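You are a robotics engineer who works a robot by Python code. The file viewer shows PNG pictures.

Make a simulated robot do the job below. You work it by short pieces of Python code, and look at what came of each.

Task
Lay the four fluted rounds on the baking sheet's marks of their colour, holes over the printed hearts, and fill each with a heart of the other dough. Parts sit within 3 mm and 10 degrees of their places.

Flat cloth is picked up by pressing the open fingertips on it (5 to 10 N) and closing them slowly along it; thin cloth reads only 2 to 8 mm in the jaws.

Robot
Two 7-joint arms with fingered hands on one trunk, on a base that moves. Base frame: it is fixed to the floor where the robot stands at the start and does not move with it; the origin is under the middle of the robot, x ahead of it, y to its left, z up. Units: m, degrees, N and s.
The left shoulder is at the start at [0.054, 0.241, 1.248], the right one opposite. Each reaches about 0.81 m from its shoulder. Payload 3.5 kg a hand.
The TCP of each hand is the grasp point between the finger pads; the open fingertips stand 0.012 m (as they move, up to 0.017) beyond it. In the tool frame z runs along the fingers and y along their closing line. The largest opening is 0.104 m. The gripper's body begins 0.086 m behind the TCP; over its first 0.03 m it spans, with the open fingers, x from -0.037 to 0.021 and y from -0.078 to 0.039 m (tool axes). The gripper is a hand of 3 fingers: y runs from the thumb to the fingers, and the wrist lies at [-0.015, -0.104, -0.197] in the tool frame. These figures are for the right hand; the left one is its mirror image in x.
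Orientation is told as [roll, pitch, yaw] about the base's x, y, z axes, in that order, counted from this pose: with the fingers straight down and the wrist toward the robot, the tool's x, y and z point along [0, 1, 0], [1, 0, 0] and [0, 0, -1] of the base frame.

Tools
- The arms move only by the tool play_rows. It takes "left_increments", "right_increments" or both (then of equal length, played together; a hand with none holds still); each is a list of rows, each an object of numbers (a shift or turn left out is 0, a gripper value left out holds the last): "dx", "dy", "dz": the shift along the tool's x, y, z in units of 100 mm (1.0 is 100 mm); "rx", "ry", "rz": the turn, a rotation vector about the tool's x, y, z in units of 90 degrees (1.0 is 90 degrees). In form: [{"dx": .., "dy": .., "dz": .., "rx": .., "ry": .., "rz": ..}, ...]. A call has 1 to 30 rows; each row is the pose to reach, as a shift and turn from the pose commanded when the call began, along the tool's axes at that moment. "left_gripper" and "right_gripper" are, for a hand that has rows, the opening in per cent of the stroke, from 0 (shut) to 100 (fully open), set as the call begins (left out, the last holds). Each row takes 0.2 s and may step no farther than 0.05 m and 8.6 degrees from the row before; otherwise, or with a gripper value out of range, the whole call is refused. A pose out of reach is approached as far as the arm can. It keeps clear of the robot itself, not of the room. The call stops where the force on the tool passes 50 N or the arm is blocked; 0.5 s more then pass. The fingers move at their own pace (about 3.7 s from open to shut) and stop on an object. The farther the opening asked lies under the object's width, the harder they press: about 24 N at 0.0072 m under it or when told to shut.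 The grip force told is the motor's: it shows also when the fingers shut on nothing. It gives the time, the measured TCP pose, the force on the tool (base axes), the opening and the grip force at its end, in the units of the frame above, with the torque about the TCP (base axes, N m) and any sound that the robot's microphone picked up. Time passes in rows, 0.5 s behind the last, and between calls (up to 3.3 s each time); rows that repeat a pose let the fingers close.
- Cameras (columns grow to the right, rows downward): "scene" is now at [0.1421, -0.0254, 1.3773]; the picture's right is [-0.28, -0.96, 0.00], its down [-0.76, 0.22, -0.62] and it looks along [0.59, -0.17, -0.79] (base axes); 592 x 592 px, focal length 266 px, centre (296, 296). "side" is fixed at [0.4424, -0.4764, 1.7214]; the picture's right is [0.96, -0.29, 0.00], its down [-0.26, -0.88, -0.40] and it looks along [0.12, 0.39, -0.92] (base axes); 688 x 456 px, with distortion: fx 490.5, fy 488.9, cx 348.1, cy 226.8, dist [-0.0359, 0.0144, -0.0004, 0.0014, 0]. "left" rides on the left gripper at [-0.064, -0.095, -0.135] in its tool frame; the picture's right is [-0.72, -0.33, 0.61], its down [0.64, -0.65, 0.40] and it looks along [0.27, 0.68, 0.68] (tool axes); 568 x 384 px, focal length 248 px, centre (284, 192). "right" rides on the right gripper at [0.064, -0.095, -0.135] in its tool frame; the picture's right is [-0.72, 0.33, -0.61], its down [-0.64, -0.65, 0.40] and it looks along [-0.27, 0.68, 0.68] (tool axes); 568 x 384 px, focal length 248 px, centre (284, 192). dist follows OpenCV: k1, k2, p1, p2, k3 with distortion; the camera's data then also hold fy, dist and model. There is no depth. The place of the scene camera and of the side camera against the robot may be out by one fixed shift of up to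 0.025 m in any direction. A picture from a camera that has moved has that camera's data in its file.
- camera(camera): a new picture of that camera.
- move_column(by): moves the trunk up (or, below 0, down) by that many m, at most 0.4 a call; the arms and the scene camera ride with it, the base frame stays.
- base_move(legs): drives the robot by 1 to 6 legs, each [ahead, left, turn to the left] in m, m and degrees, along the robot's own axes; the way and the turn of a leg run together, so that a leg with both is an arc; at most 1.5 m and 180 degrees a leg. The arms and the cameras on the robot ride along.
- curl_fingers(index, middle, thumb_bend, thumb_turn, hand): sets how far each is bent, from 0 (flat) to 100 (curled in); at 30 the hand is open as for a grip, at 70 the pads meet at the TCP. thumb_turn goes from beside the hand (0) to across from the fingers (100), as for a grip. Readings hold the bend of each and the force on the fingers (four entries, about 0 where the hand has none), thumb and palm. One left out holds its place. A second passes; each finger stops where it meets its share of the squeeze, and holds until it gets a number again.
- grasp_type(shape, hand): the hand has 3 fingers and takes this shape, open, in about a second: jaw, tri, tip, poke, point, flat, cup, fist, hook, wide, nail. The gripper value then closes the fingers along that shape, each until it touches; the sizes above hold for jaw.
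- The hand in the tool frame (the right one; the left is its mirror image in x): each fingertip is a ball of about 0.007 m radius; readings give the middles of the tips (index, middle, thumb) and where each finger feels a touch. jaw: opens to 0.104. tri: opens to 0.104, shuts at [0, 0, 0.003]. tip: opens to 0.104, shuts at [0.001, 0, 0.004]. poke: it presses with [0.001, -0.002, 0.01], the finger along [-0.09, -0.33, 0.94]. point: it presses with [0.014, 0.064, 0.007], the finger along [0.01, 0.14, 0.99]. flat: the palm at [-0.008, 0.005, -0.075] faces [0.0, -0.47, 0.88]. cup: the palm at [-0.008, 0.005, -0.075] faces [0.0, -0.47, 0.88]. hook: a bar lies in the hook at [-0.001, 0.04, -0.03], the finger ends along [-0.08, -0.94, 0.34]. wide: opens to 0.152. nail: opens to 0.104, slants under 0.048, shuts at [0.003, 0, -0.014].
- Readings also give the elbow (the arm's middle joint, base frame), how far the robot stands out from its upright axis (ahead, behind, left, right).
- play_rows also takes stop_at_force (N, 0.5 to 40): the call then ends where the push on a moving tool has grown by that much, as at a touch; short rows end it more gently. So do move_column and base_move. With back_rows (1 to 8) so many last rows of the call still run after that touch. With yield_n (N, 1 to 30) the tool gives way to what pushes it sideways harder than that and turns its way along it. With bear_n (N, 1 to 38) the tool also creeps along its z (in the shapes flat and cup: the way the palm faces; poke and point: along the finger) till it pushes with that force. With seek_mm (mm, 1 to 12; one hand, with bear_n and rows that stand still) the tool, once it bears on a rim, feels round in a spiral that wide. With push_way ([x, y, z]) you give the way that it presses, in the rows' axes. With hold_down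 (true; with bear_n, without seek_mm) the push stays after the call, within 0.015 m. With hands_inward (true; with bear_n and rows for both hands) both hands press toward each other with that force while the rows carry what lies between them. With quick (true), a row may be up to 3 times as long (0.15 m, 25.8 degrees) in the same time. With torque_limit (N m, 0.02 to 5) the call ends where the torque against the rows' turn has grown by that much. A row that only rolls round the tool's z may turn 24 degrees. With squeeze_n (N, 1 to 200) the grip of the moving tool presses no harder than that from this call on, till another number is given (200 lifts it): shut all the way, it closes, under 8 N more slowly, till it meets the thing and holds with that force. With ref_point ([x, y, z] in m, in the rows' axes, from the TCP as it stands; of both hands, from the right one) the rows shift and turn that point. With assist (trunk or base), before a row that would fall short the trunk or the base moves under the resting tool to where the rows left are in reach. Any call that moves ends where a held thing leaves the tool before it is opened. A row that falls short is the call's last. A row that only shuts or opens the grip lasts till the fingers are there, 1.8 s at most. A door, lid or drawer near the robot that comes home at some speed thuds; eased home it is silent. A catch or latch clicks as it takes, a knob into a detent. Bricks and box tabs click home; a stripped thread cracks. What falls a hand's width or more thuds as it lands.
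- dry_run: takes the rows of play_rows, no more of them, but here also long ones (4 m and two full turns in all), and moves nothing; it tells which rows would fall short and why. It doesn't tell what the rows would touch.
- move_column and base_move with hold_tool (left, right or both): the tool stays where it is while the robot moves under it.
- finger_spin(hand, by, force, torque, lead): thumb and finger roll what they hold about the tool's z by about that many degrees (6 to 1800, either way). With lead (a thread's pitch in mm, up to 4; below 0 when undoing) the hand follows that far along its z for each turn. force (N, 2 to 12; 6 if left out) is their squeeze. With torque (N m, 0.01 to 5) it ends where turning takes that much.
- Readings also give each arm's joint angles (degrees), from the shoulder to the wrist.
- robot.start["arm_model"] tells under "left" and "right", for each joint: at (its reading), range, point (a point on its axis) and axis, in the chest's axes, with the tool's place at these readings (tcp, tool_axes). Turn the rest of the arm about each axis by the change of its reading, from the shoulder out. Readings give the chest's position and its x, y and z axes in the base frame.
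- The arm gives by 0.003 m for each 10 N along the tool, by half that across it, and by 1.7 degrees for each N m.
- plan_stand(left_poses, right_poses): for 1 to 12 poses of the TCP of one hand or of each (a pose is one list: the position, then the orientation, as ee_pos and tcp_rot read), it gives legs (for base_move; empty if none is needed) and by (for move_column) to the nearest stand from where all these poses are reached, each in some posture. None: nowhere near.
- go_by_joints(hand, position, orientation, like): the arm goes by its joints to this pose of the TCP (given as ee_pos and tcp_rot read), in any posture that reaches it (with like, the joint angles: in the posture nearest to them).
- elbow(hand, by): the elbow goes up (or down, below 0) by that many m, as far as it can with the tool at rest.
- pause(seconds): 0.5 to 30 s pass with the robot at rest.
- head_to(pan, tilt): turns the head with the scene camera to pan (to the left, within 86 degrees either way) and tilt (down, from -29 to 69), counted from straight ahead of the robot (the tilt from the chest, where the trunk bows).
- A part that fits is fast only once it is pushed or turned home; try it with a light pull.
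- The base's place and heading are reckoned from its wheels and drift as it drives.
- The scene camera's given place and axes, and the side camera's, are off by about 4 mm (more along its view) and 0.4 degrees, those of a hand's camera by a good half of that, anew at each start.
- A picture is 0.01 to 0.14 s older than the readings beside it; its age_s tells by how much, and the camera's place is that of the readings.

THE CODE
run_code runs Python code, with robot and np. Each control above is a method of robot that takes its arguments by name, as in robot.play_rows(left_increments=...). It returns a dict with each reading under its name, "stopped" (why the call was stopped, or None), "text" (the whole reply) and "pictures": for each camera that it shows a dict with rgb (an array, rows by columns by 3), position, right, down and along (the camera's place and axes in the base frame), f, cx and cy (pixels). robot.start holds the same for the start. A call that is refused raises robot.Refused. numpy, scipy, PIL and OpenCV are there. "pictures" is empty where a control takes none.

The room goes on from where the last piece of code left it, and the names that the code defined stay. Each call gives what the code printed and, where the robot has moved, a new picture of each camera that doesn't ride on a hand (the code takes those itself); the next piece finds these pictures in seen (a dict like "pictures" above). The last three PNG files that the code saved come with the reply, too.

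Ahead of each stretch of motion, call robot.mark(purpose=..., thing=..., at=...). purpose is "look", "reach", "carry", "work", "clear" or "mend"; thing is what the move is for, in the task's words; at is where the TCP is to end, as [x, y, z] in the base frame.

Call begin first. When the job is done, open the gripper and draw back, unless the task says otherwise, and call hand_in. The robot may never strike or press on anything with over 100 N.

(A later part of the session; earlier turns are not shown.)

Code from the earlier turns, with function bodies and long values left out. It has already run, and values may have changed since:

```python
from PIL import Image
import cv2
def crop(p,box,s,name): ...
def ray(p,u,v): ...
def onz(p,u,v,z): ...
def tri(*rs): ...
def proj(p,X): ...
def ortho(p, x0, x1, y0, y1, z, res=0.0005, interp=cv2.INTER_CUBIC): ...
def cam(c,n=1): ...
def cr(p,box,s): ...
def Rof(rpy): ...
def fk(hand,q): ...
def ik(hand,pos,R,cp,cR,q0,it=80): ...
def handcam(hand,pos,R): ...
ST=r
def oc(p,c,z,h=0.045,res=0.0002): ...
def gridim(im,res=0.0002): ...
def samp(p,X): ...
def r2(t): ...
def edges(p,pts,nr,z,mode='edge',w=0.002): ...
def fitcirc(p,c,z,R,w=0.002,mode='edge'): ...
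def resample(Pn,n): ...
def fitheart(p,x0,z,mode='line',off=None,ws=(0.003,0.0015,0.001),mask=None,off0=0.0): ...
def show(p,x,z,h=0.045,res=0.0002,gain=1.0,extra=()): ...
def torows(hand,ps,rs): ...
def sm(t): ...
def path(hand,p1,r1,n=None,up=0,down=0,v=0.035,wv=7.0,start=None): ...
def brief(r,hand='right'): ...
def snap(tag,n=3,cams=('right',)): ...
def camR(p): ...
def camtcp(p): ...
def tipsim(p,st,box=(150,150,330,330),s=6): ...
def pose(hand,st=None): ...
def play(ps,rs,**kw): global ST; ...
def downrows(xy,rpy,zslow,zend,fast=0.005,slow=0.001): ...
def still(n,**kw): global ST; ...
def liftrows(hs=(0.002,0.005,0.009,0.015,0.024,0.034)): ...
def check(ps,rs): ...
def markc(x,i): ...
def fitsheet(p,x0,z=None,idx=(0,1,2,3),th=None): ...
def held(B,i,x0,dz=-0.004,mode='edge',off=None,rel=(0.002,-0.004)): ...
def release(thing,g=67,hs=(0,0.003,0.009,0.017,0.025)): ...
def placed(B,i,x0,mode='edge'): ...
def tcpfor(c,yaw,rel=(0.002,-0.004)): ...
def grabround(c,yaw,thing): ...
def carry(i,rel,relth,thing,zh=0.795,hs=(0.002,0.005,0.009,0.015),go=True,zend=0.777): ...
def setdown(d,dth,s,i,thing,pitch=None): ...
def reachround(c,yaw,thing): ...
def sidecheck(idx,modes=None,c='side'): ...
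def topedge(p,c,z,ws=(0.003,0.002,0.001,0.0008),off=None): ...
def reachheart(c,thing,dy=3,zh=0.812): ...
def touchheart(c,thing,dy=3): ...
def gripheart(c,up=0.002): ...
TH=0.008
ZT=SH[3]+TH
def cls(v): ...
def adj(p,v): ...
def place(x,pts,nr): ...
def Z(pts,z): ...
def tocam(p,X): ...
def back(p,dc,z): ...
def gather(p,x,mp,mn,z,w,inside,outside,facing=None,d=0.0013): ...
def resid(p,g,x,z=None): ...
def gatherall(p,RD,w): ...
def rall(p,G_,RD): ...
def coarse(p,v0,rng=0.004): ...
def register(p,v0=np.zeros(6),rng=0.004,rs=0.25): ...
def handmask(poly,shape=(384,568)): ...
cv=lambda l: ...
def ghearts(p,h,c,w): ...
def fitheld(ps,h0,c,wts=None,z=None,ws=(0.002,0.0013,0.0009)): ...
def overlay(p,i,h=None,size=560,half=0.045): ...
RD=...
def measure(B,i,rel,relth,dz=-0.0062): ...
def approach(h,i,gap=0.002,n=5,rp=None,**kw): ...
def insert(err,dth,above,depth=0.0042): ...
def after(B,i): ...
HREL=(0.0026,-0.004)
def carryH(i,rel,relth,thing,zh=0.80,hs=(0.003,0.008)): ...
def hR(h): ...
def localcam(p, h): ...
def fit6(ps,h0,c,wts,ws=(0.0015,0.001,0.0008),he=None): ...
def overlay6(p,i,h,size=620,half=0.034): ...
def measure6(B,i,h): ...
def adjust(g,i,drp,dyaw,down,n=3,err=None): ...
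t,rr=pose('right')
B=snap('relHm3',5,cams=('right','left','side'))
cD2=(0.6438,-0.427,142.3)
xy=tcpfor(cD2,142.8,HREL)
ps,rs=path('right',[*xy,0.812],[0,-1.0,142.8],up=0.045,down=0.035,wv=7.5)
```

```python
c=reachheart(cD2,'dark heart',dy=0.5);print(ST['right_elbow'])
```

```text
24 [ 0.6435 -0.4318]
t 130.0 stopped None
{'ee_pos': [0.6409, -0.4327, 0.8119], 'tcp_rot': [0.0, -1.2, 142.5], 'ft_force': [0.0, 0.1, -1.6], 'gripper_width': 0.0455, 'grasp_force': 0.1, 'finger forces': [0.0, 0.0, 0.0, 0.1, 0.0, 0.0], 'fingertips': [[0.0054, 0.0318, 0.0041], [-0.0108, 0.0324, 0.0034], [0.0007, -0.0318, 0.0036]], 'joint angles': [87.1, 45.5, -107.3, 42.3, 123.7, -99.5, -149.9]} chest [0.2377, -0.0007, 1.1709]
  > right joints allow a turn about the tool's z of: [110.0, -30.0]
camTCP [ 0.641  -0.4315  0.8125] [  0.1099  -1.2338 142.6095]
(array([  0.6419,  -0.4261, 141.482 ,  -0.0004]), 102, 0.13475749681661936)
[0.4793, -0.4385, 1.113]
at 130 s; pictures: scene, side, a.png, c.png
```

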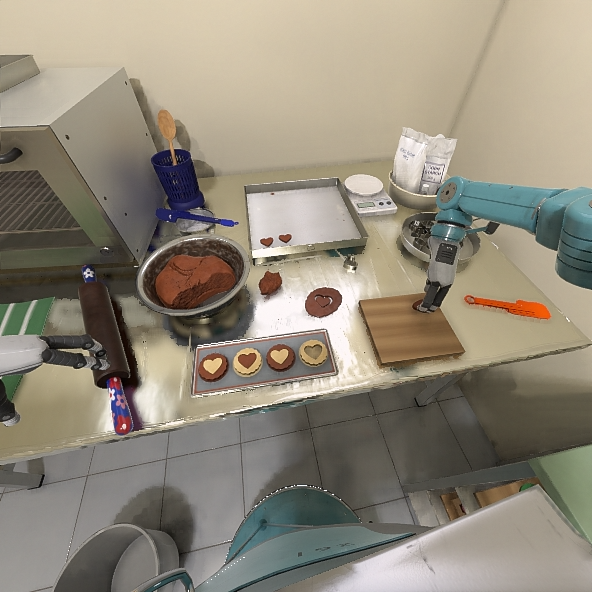

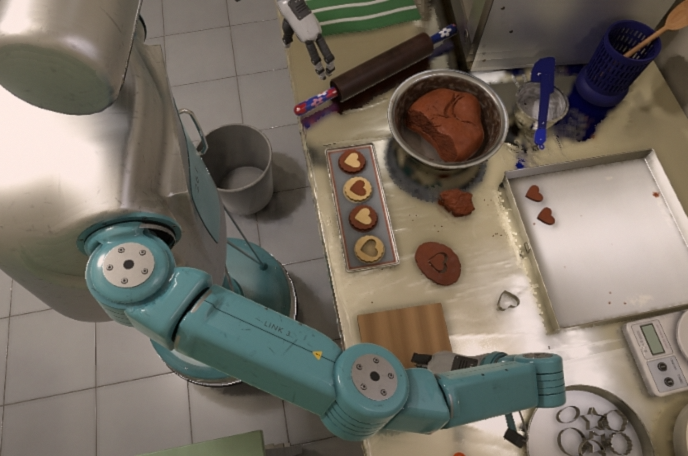

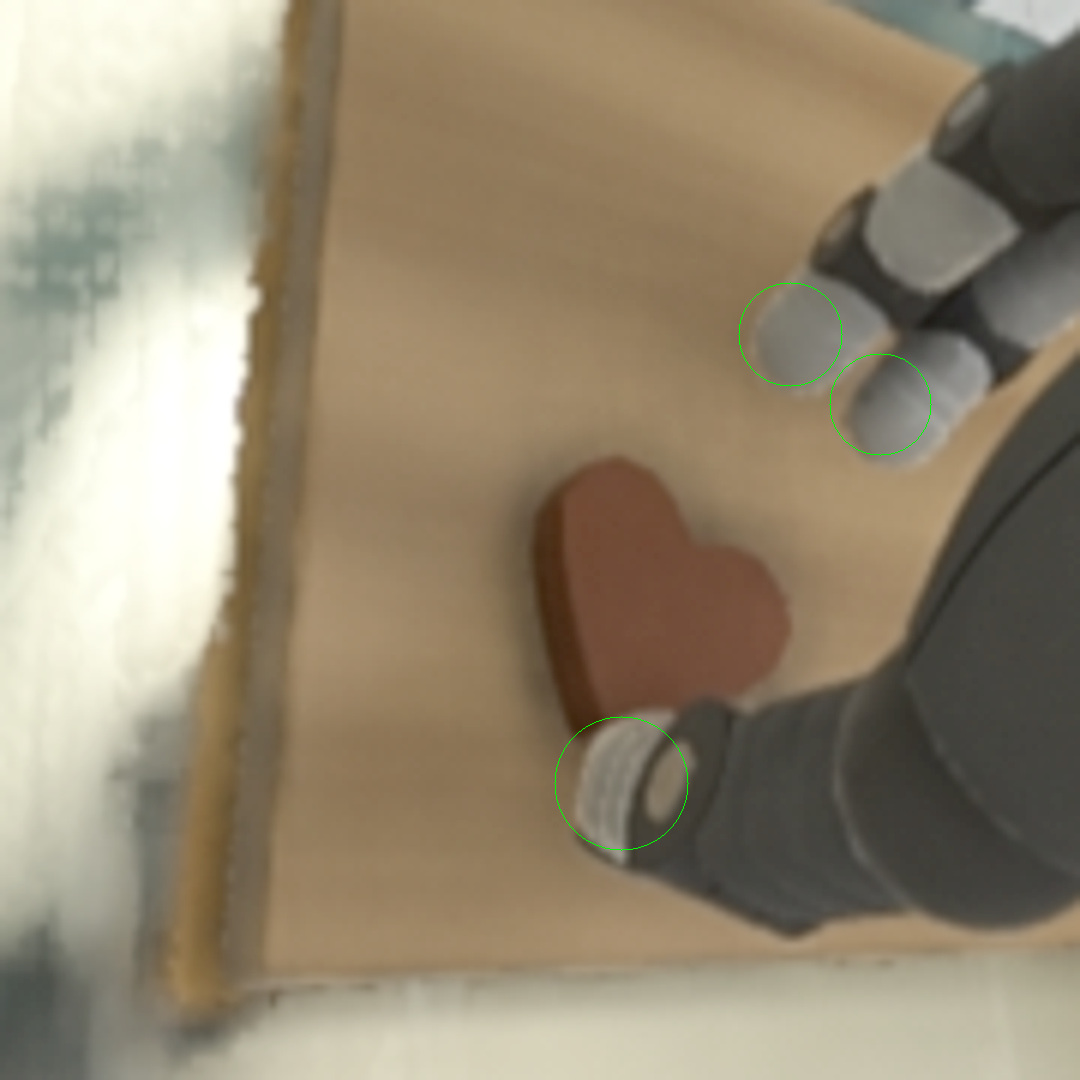

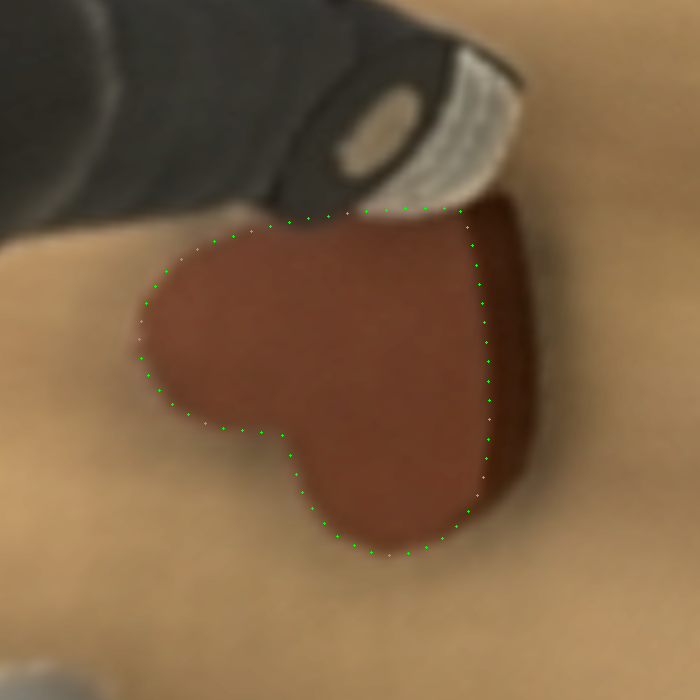

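```python
c=touchheart(c,'dark heart',dy=0.5)
rel,relth=gripheart(c,up=0.0024)
```

```text
t 132.4 stopped stopped in row 10 (right hand): the force on the tool changed by as much as was asked; the commanded pose now lies on the row's line, as far along as the tool got
{'ee_pos': [0.6414, -0.4318, 0.7895], 'tcp_rot': [0.0, -0.7, 141.9], 'ft_force': [-0.7, -0.1, 0.3], 'gripper_width': 0.0487, 'grasp_force': 0.1, 'finger forces': [0.0, 0.0, 0.1, 0.0, 0.0, 0.0], 'fingertips': [[0.0054, 0.0318, 0.0041], [-0.0108, 0.0324, 0.0034], [-0.0008, -0.033, 0.0032]], 'joint angles': [83.8, 43.5, -106.3, 38.3, 123.5, -97.8, -151.8]} chest [0.2378, -0.0006, 1.1709]
  > right joints allow a turn about the tool's z of: [110.0, -30.0]
  > stopped in row 10 (right hand): the force on the tool changed by as much as was asked; the commanded pose now lies on the row's line, as far along as the tool got
camTCP [ 0.6409 -0.4313  0.7895] [  0.0079  -0.754  141.8657]
(array([  0.6413,  -0.4267, 142.2802,  -0.0003]), 92, 0.17327088840348137) rel [ 0.0025 -0.0039] 0.41454149383241656
t 133.6 stopped None
{'ee_pos': [0.6419, -0.4326, 0.7922], 'tcp_rot': [0.0, -0.7, 141.9], 'ft_force': [0.6, 0.3, 0.4], 'gripper_width': 0.0303, 'grasp_force': 3.3, 'finger forces': [1.8, 1.4, 0.1, 0.0, 2.9, 0.0], 'fingertips': [[0.0063, 0.0211, 0.0043], [-0.0111, 0.0226, 0.0045], [0.0, -0.0225, 0.0031]], 'joint angles': [84.1, 43.8, -106.2, 38.8, 123.4, -97.9, -151.4]} chest [0.2377, -0.0006, 1.1709]
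  > left_mean force: [0.07, -0.07, -0.11]
  > right_mean force: [-0.21, 0.09, 0.6]
  > right_touch: [[0.0069, 0.0156, 0.0066], [-0.0116, 0.0165, 0.0074], [-0.0007, -0.0182, 0.0062]]
  > right joints allow a turn about the tool's z of: [110.0, -30.0]
camTCP [ 0.6405 -0.4324  0.7929] [ -0.0415  -0.8193 141.9439]
(array([  0.6407,  -0.4284, 140.6702,  -0.0005]), 92, 0.19178300732567968) rel [ 0.0023 -0.0033] -1.2736316225151256
at 134 s; pictures: scene, side, a.png, c.png
```

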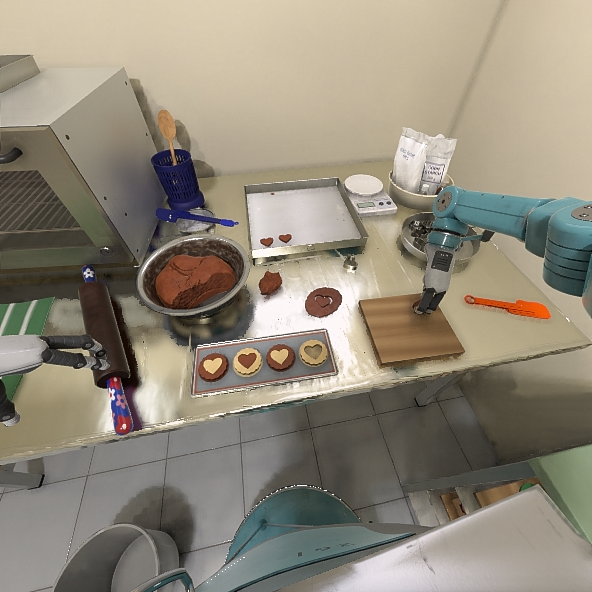

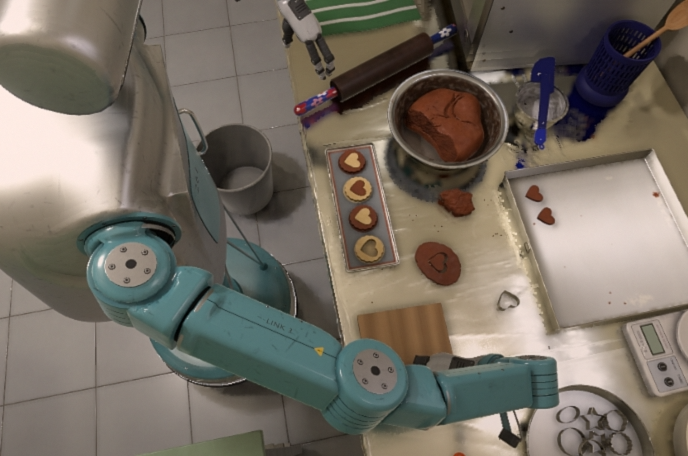

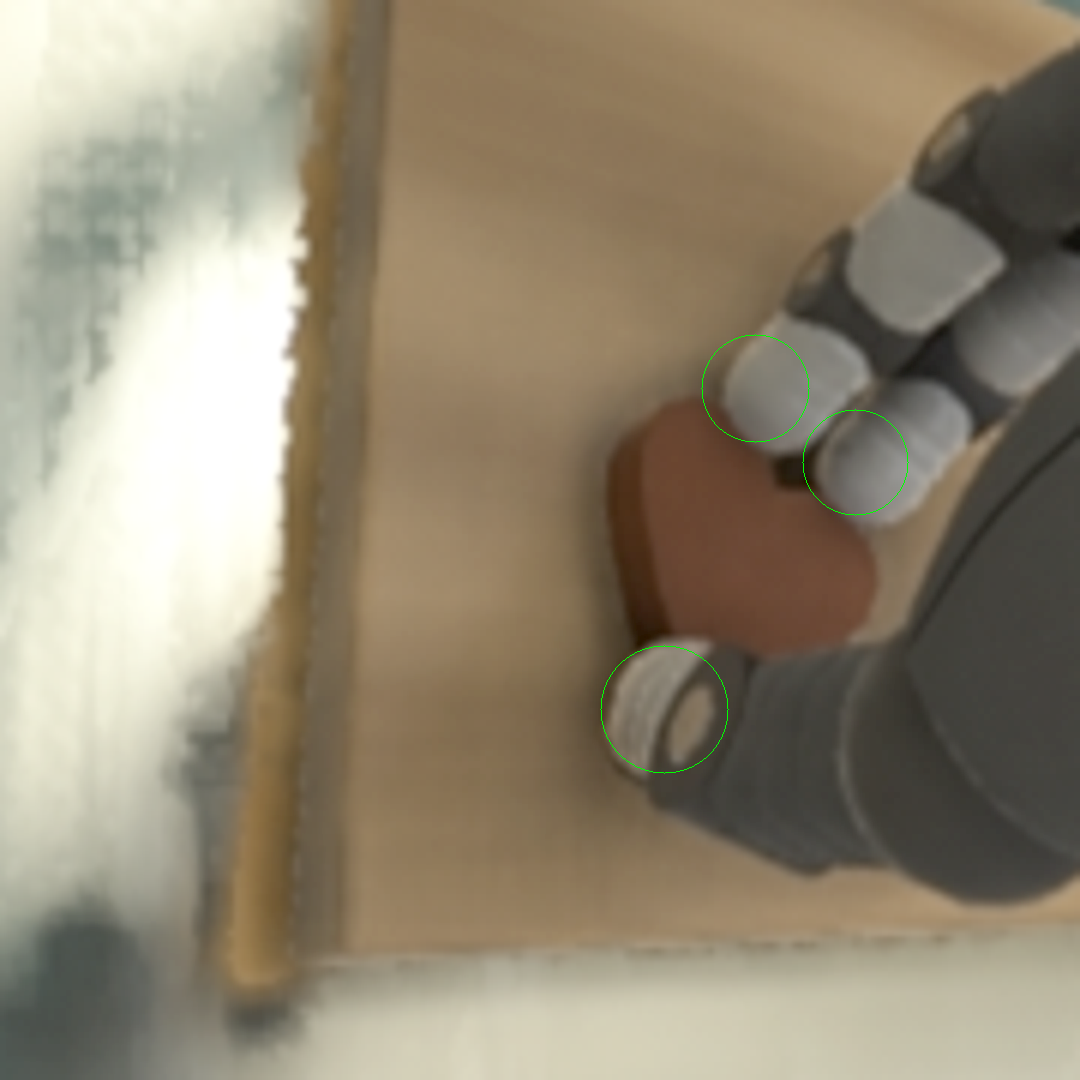

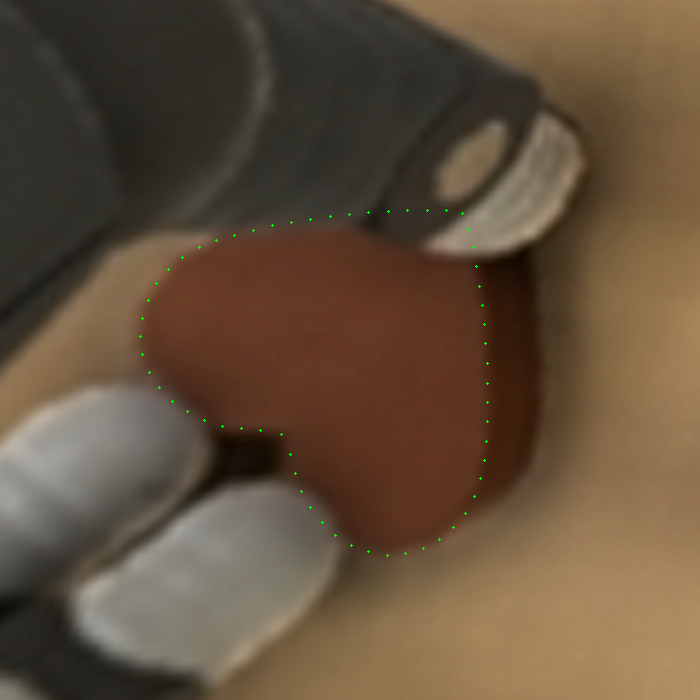

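```python
xy=tcpfor(RD[3],RD[3][2]-relth,rel)
robot.mark(purpose='carry',thing='dark heart',at=[*xy,0.787])
play(*liftrows((0.002,0.005,0.009)))
B=snap('liftH4',5);Image.fromarray(tipsim(B['right'],ST)).save('a.png')
t,rr=pose('right');x=topedge(B['right'],[*(t[:2]+r2(rr[2])@rel),rr[2]+relth],t[2]-0.0069);print(x,r2(-rr[2])@(x[0][:2]-t[:2]),x[0][2]-rr[2])
```

```text
t 134.7 stopped None
{'ee_pos': [0.6421, -0.4319, 0.8014], 'tcp_rot': [0.0, -0.7, 141.9], 'ft_force': [0.1, 0.8, -0.2], 'gripper_width': 0.0299, 'grasp_force': 3.8, 'finger forces': [1.3, 1.1, 0.0, 0.1, 2.6, 0.0], 'fingertips': [[0.0061, 0.0198, 0.0038], [-0.0111, 0.0212, 0.0036], [-0.0001, -0.0239, 0.0033]], 'joint angles': [85.2, 44.9, -105.9, 40.9, 123.0, -98.4, -150.2]} chest [0.2379, -0.0006, 1.1709]
  > right_touch: [[0.0073, 0.0164, 0.0069], [-0.0117, 0.0164, 0.0067], [-0.0006, -0.019, 0.0059]]
  > right joints allow a turn about the tool's z of: [110.0, -30.0]
camTCP [ 0.6418 -0.4318  0.8017] [ -0.1352  -0.7271 141.9429]
(array([  0.6431,  -0.4285, 142.668 ,  -0.0004]), 84, 0.14295496917503384) [ 0.001  -0.0034] 0.7251048203175401
at 135 s; pictures: scene, side, a.png
```

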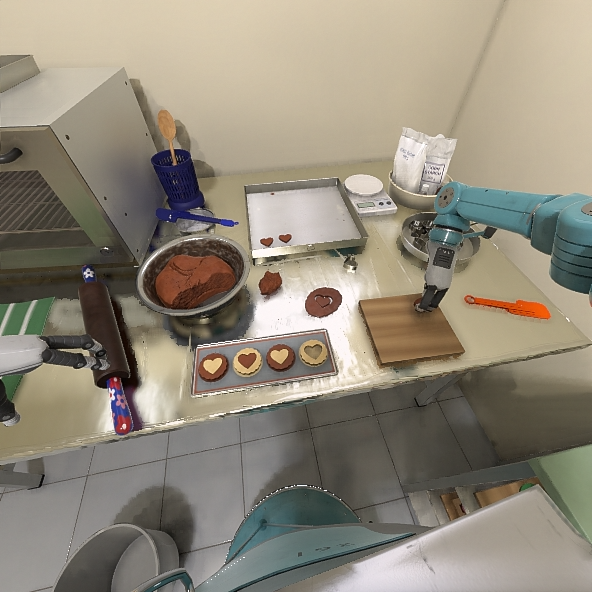

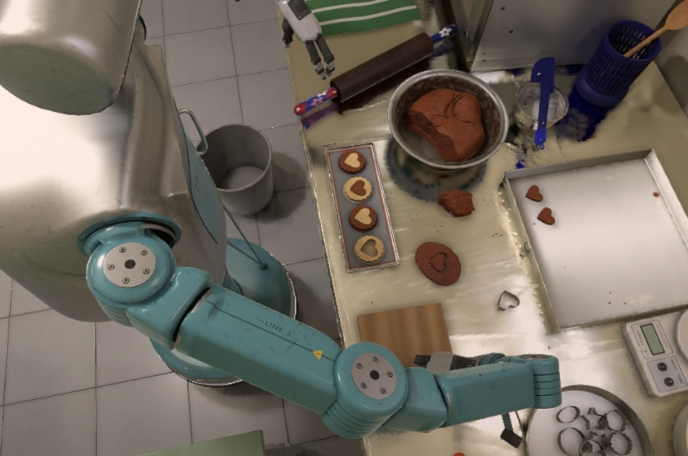

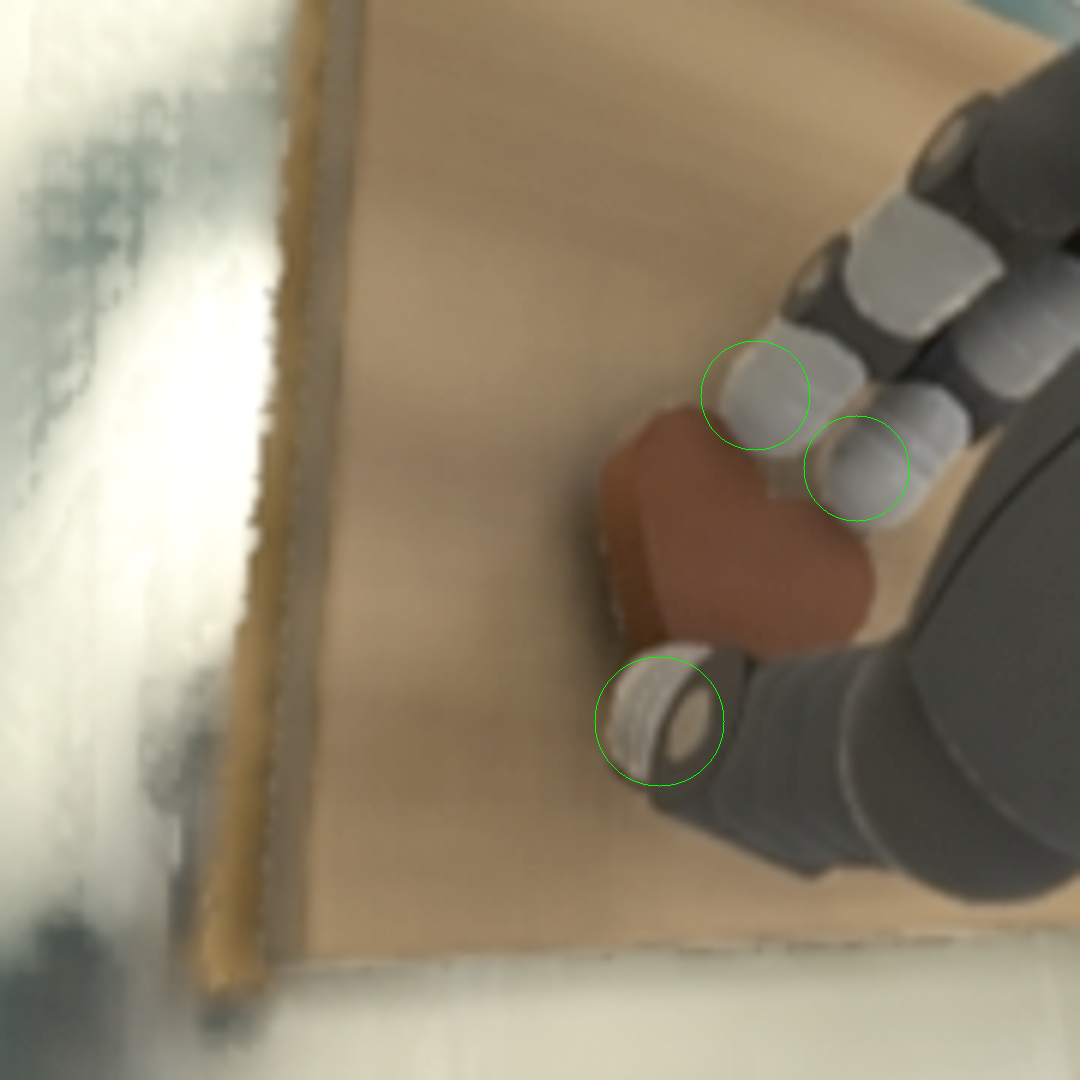

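```python
ST=robot.pause(seconds=1.0);brief(ST)
B2=snap('liftH4b',5)
def gray(p): return cv2.GaussianBlur(p['fl'][212:262,246:300].mean(-1).astype(np.float32),(0,0),0.7)
w=np.eye(2,3,dtype=np.float32);print(cv2.findTransformECC(gray(B['right']),gray(B2['right']),w,cv2.MOTION_TRANSLATION))
t,rr=pose('right');x=topedge(B2['right'],x[0],t[2]-0.0069);print(x,r2(-rr[2])@(x[0][:2]-t[:2])*1000,x[0][2]-rr[2])
```

```text
t 135.7 stopped None
{'ee_pos': [0.6421, -0.4318, 0.8014], 'tcp_rot': [0.0, -0.7, 141.9], 'ft_force': [0.0, -0.5, 0.3], 'gripper_width': 0.0299, 'grasp_force': 4.0, 'finger forces': [1.3, 1.2, 0.0, 0.0, 2.5, 0.1], 'fingertips': [[0.0061, 0.0198, 0.0038], [-0.0111, 0.0212, 0.0036], [-0.0001, -0.0239, 0.0033]], 'joint angles': [85.2, 44.9, -105.9, 40.9, 123.0, -98.4, -150.2]} chest [0.2378, -0.0006, 1.1709]
  > left_mean force: [0.15, 0.09, 0.21]
  > right_mean force: [0.04, -0.08, 0.11]
  > right_touch: [[0.0069, 0.0163, 0.0071], [-0.0115, 0.0159, 0.0066], [-0.0009, -0.0185, 0.0051]]
(0.9992931159461517, array([[ 1.    ,  0.    , -0.032 ],
       [ 0.    ,  1.    ,  0.0261]], dtype=float32))
(array([  0.6431,  -0.4284, 142.8085,  -0.0004]), 83, 0.10518478497994826) [ 1.0246 -3.4474] 0.8776396033568687
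at 136 s; pictures: scene, side
```

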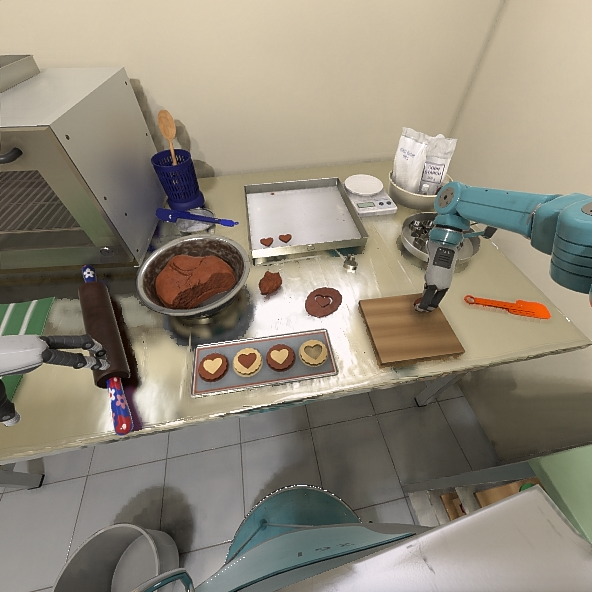

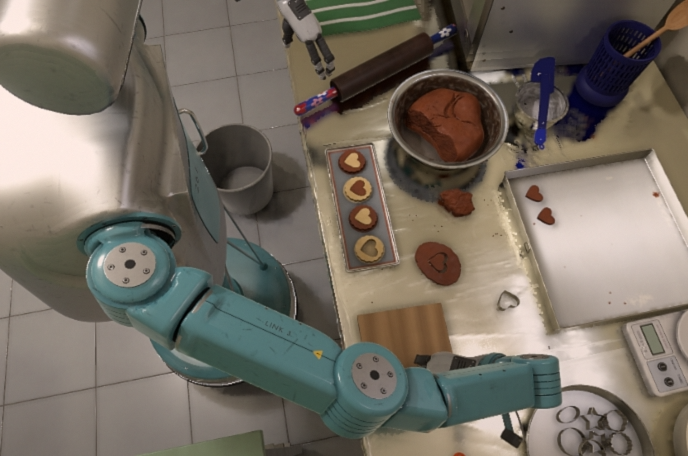

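```python
rel=np.array([0.0018,-0.004]);relth=0.0
yaw=RD[3][2]-relth;xy=tcpfor(RD[3],yaw,rel)-[0.0005,0.001]
ps,rs=path('right',[*xy,0.803],[0,-0.75,yaw],up=0.022,down=0.025,wv=7.8);print(len(ps))
assert check(ps,rs)
robot.mark(purpose='carry',thing='dark heart',at=[*xy,0.786])
play(ps,rs)
B=snap('hoverHm4',5,cams=('right','left','side'));Image.fromarray(tipsim(B['right'],ST)).save('a.png')
try:
    h,hr=measure(B,3,rel,relth,-0.008);g=measure6(B,3,h)
except Exception as e: print(repr(e))
```

```text
23
t 136.5 stopped stopped in row 3 (right hand): the held thing left the tool; the commanded pose is now the measured one
{'ee_pos': [0.641, -0.4192, 0.8087], 'tcp_rot': [0.0, -0.5, 134.9], 'ft_force': [0.1, 0.3, 0.2], 'gripper_width': 0.0236, 'grasp_force': 3.6, 'finger forces': [0.0, 0.0, 0.0, 0.0, 0.0, 0.0], 'fingertips': [[0.0057, 0.0172, 0.0047], [-0.0103, 0.0184, 0.003], [0.0, -0.0189, 0.0033]], 'joint angles': [86.2, 48.9, -104.3, 48.9, 124.8, -94.8, -140.1]} chest [0.2377, -0.0007, 1.1709]
  > right joints allow a turn about the tool's z of: [100.0, -50.0]
  > stopped in row 3 (right hand): the held thing left the tool; the commanded pose is now the measured one
camTCP [ 0.6402 -0.4176  0.8095] [  0.231   -0.5733 134.8966]
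reg [(98, np.float64(0.0)), (708, np.float64(0.2)), (406, np.float64(0.14))] [ 3.3 12.8 -7.8]
R fixed z err mm [  38.56 -259.89] deg 149.94 bottom over top 12.91 dz -8.0 ([[0, 2, 0]], np.float64(0.0))
numpy/_core/fromnumeric.py:3860: RuntimeWarning: Mean of empty slice.
  return _methods._mean(a, axis=axis, dtype=dtype,
numpy/_core/_methods.py:144: RuntimeWarning: invalid value encountered in scalar divide
  ret = ret.dtype.type(ret / rcount)
R free err mm [  80.56 -246.37] deg 181.76 bottom over top 41.33 dz 20.42 ([[0, 0, 0]], np.float64(nan))
L fixed err mm [  38.56 -259.89] deg 149.94 bottom over top 12.91 dz -8.0 ([[0, 0, 0]], np.float64(nan))
S fixed err mm [  38.56 -259.89] deg 149.94 bottom over top 12.91 dz -8.0 ([[0, 0, 0]], np.float64(nan))
all err mm [  80.56 -246.37] deg 181.76 bottom over top 41.33 dz 20.42 ([[0, 0, 0], [0, 0, 0], [0, 0, 0]], np.float64(nan))
R err [  80.56 -246.37] above 41.33 yaw 181.76 tilt [0. 0.] size [0.] dz 20.42 [[0, 0, 0]] nan
RL err [  80.56 -246.37] above 41.33 yaw 181.76 tilt [0. 0.] size [0. 0.] dz 20.42 [[0, 0, 0], [0, 0, 0]] nan
RS err [  80.56 -246.37] above 41.33 yaw 181.76 tilt [0. 0.] size [0. 0.] dz 20.42 [[0, 0, 0], [0, 0, 0]] nan
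RLS err [  80.56 -246.37] above 41.33 yaw 181.76 tilt [0. 0.] size [0. 0. 0.] dz 20.42 [[0, 0, 0], [0, 0, 0], [0, 0, 0]] nan
at 136 s; pictures: scene, side, a.png, b.png
```

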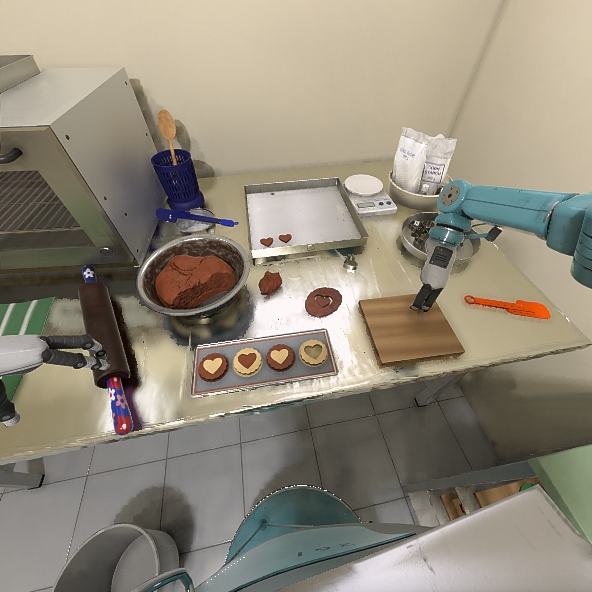

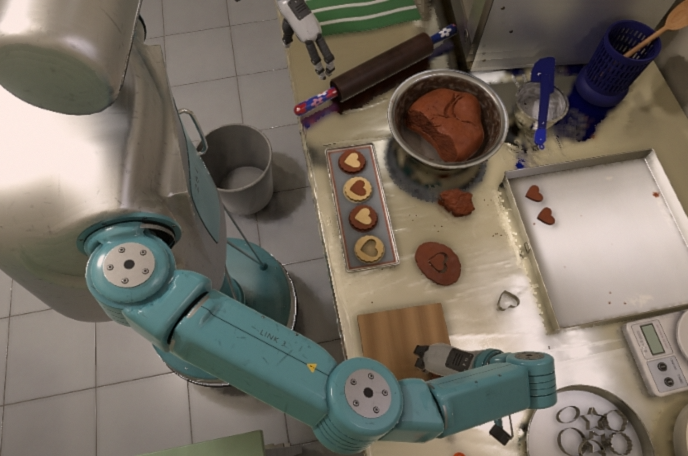

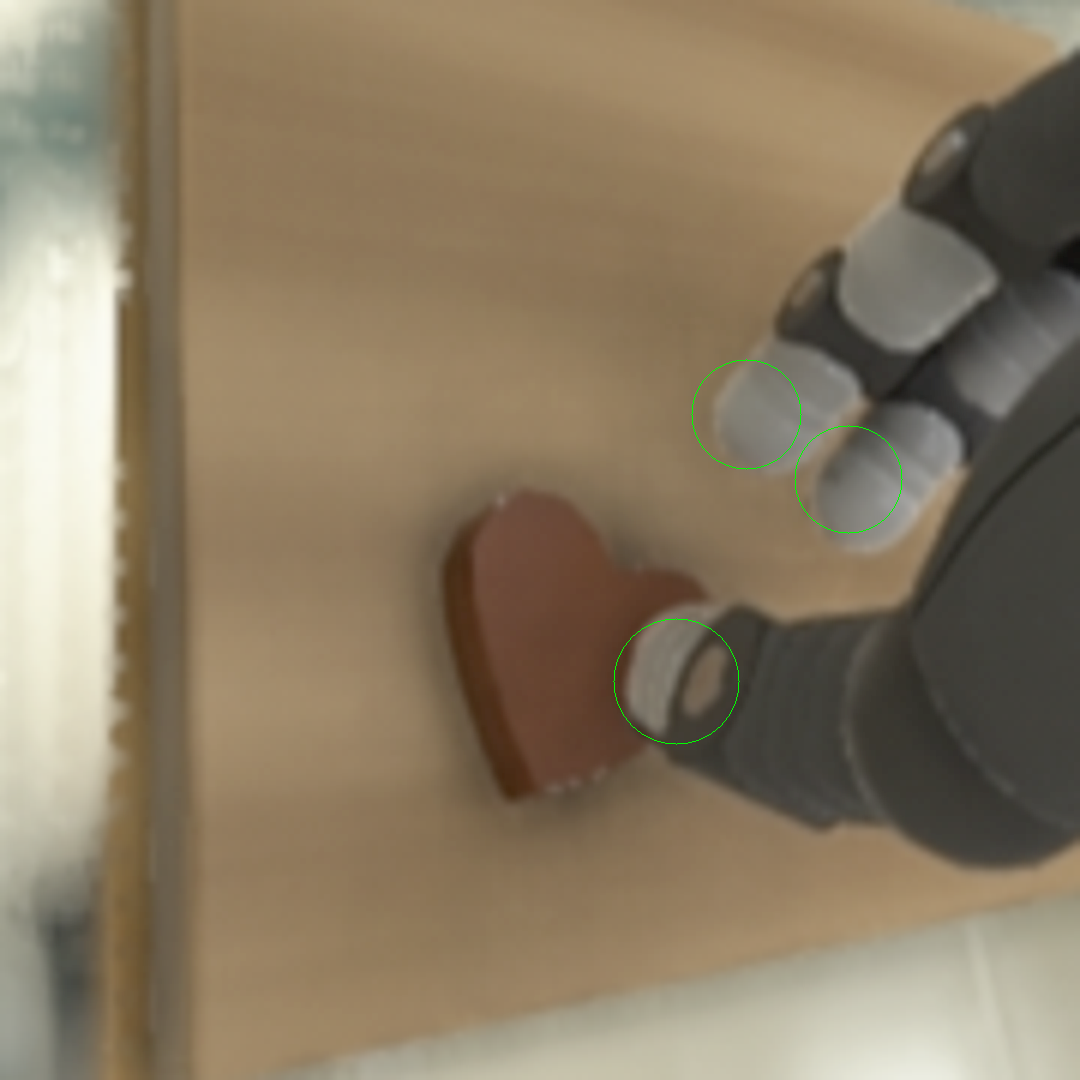

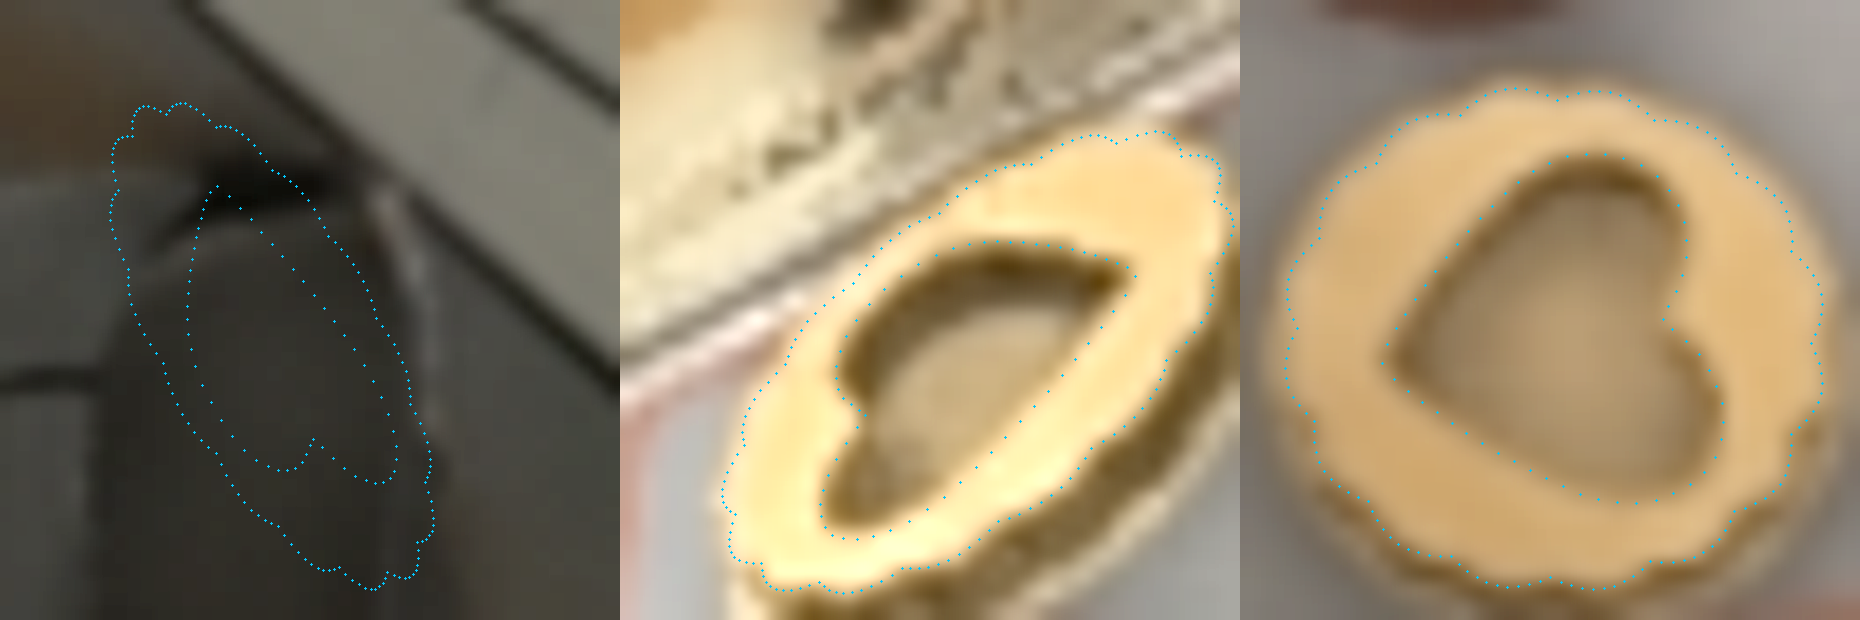

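```python
p=B['right']
tip=onz(p,150+537/6,150+793/6,0.785);no=onz(p,150+618/6,150+572/6,0.785);dv=(no-tip)[:2];th_=np.degrees(np.arctan2(dv[1],dv[0]));c0=tip[:2]+dv/np.linalg.norm(dv)*0.0182
def unocc(pts,nr):
    uv=(proj(p,Z(pts,0.785))-150)*6;return ~((uv[:,0]>615)&(uv[:,1]>590))
x=fitheart(p,[*c0,th_],0.785,'edge',ws=(0.002,0.001,0.0008),off0=-0.0002,mask=unocc);print(c0,th_,x);c=x[0]
yaw=c[2]+0.5;xy=tcpfor(c,yaw,HREL)
robot.mark(purpose='mend',thing='dark heart',at=[*xy,0.790])
ps,rs=path('right',[*xy,0.804],[0,-0.8,yaw],n=5)
assert check(ps,rs)
play(ps,rs,right_gripper=47)
B=snap('hoverH');x=topedge(B['right'],c,0.785);print(x)
c=touchheart(x[0],'dark heart',dy=0.5)
```

```text
[ 0.646  -0.4272] 141.61653055839 (array([  0.6456,  -0.4268, 141.3612,  -0.0003]), 72, 0.10611229098791183)
t 137.9 stopped None
{'ee_pos': [0.6448, -0.4318, 0.8016], 'tcp_rot': [-0.2, -0.8, 141.8], 'ft_force': [-0.4, 1.0, -0.7], 'gripper_width': 0.0473, 'grasp_force': 0.1, 'finger forces': [0.0, 0.0, 0.0, 0.0, 0.0, 0.1], 'fingertips': [[0.0059, 0.0326, 0.0033], [-0.0114, 0.0301, 0.0037], [0.0, -0.0332, 0.0033]], 'joint angles': [84.8, 43.9, -104.5, 38.7, 122.2, -99.6, -150.8]} chest [0.2378, -0.0007, 1.1709]
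  > right joints allow a turn about the tool's z of: [110.0, -30.0]
camTCP [ 0.6457 -0.4323  0.8025] [ -0.1368  -0.7159 141.9338]
(array([  0.6458,  -0.4298, 142.1122,  -0.0005]), 100, 0.11748186438381893)
t 140.4 stopped stopped in row 10 (right hand): the force on the tool changed by as much as was asked; the commanded pose now lies on the row's line, as far along as the tool got
{'ee_pos': [0.6459, -0.4352, 0.7888], 'tcp_rot': [-0.2, -0.7, 142.5], 'ft_force': [-0.3, -0.2, 0.4], 'gripper_width': 0.0475, 'grasp_force': 0.1, 'finger forces': [0.0, 0.0, 0.1, 0.0, 0.6, 0.1], 'fingertips': [[0.0059, 0.0326, 0.0033], [-0.0114, 0.0301, 0.0037], [0.0, -0.0332, 0.0033]], 'joint angles': [82.7, 41.7, -104.0, 34.2, 121.6, -99.6, -153.7]} chest [0.2378, -0.0006, 1.1709]
  > right_touch: [-, -, [0.0042, -0.0374, 0.0118]]
  > right joints allow a turn about the tool's z of: [110.0, -30.0]
  > stopped in row 10 (right hand): the force on the tool changed by as much as was asked; the commanded pose now lies on the row's line, as far along as the tool got
camTCP [ 0.6459 -0.4339  0.7887] [ -0.2188  -0.7977 142.433 ]
(array([  0.6451,  -0.4281, 142.5006,  -0.0002]), 99, 0.10623117771053642) rel [ 0.0041 -0.0041] 0.06766222946433231
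at 140 s; pictures: scene, side, a.png
```

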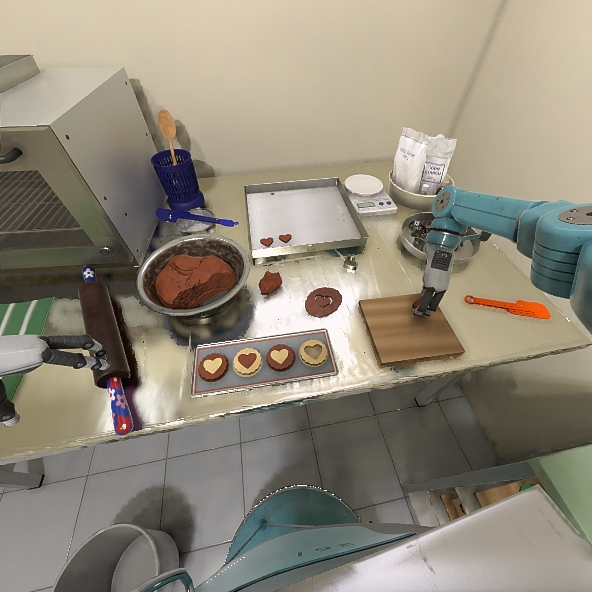

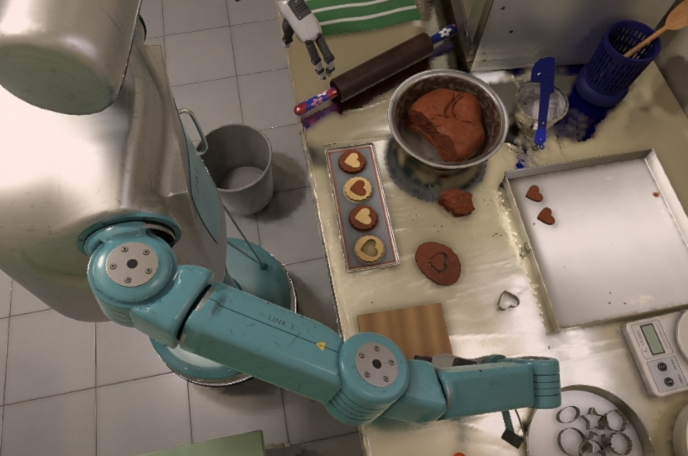

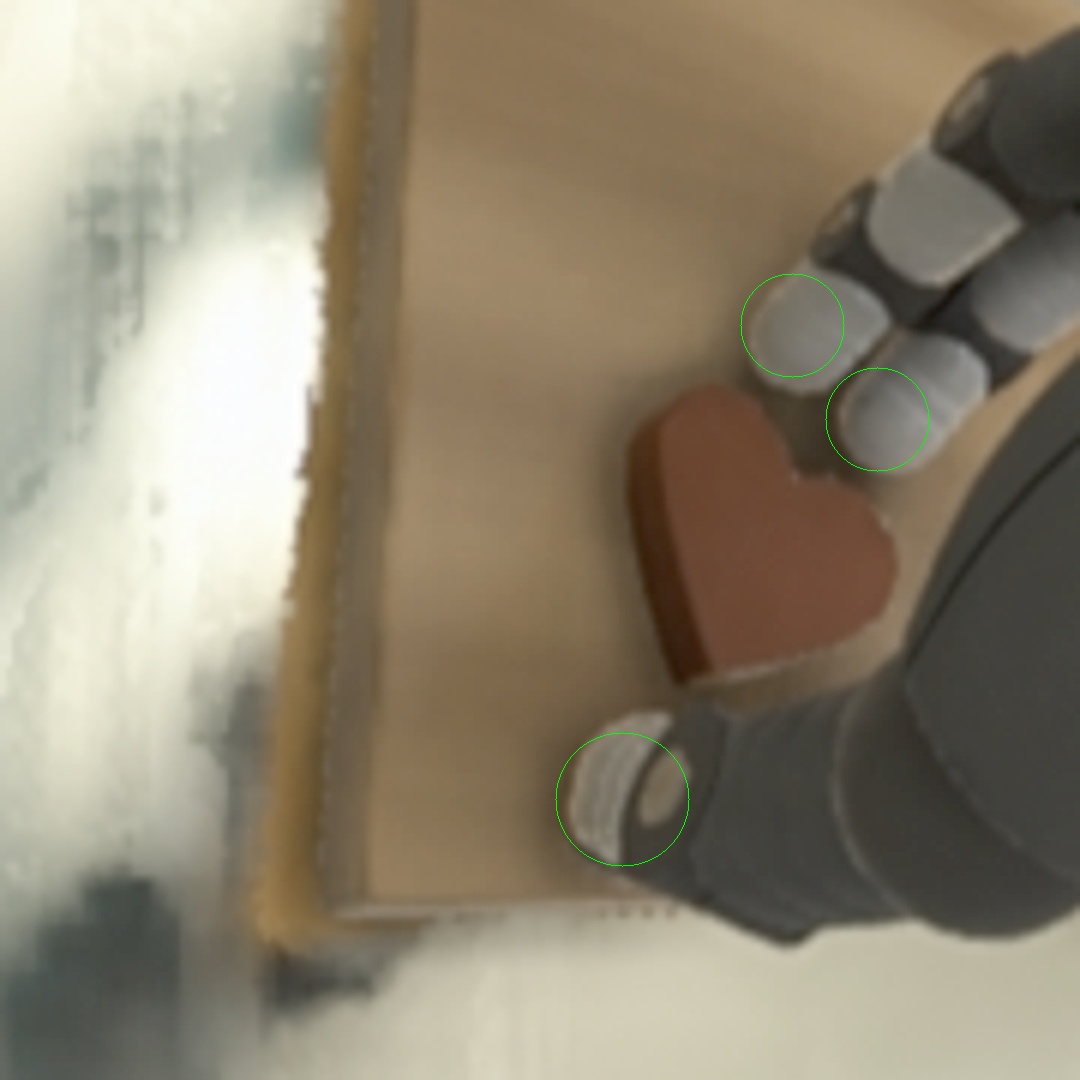

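```python
rel,relth=gripheart(c,up=0.0017)
```

```text
t 141.5 stopped None
{'ee_pos': [0.6432, -0.4325, 0.7904], 'tcp_rot': [-0.2, -0.7, 142.5], 'ft_force': [0.0, -0.2, 0.1], 'gripper_width': 0.0321, 'grasp_force': 3.6, 'finger forces': [1.7, 2.4, 0.1, 0.0, 3.9, 0.0], 'fingertips': [[0.0055, 0.0227, 0.0028], [-0.0109, 0.0222, 0.0035], [-0.0005, -0.0233, 0.0032]], 'joint angles': [83.0, 42.6, -103.9, 36.2, 121.6, -99.3, -152.8]} chest [0.2378, -0.0006, 1.1709]
  > left_mean force: [-0.11, 0.19, -0.23]
  > right_mean force: [0.12, 0.01, 0.24]
  > right_touch: [[0.0079, 0.0182, 0.0041], [-0.0117, 0.0167, 0.0054], [-0.0009, -0.0178, 0.004]]
  > right joints allow a turn about the tool's z of: [110.0, -30.0]
camTCP [ 0.644  -0.4316  0.7915] [ -0.1929  -0.8761 142.4287]
(array([  0.6436,  -0.4261, 141.1973,  -0.0005]), 90, 0.14971952908672093) rel [ 0.0037 -0.0041] -1.231400918255531
at 142 s; pictures: scene, side, a.png, c.png
```

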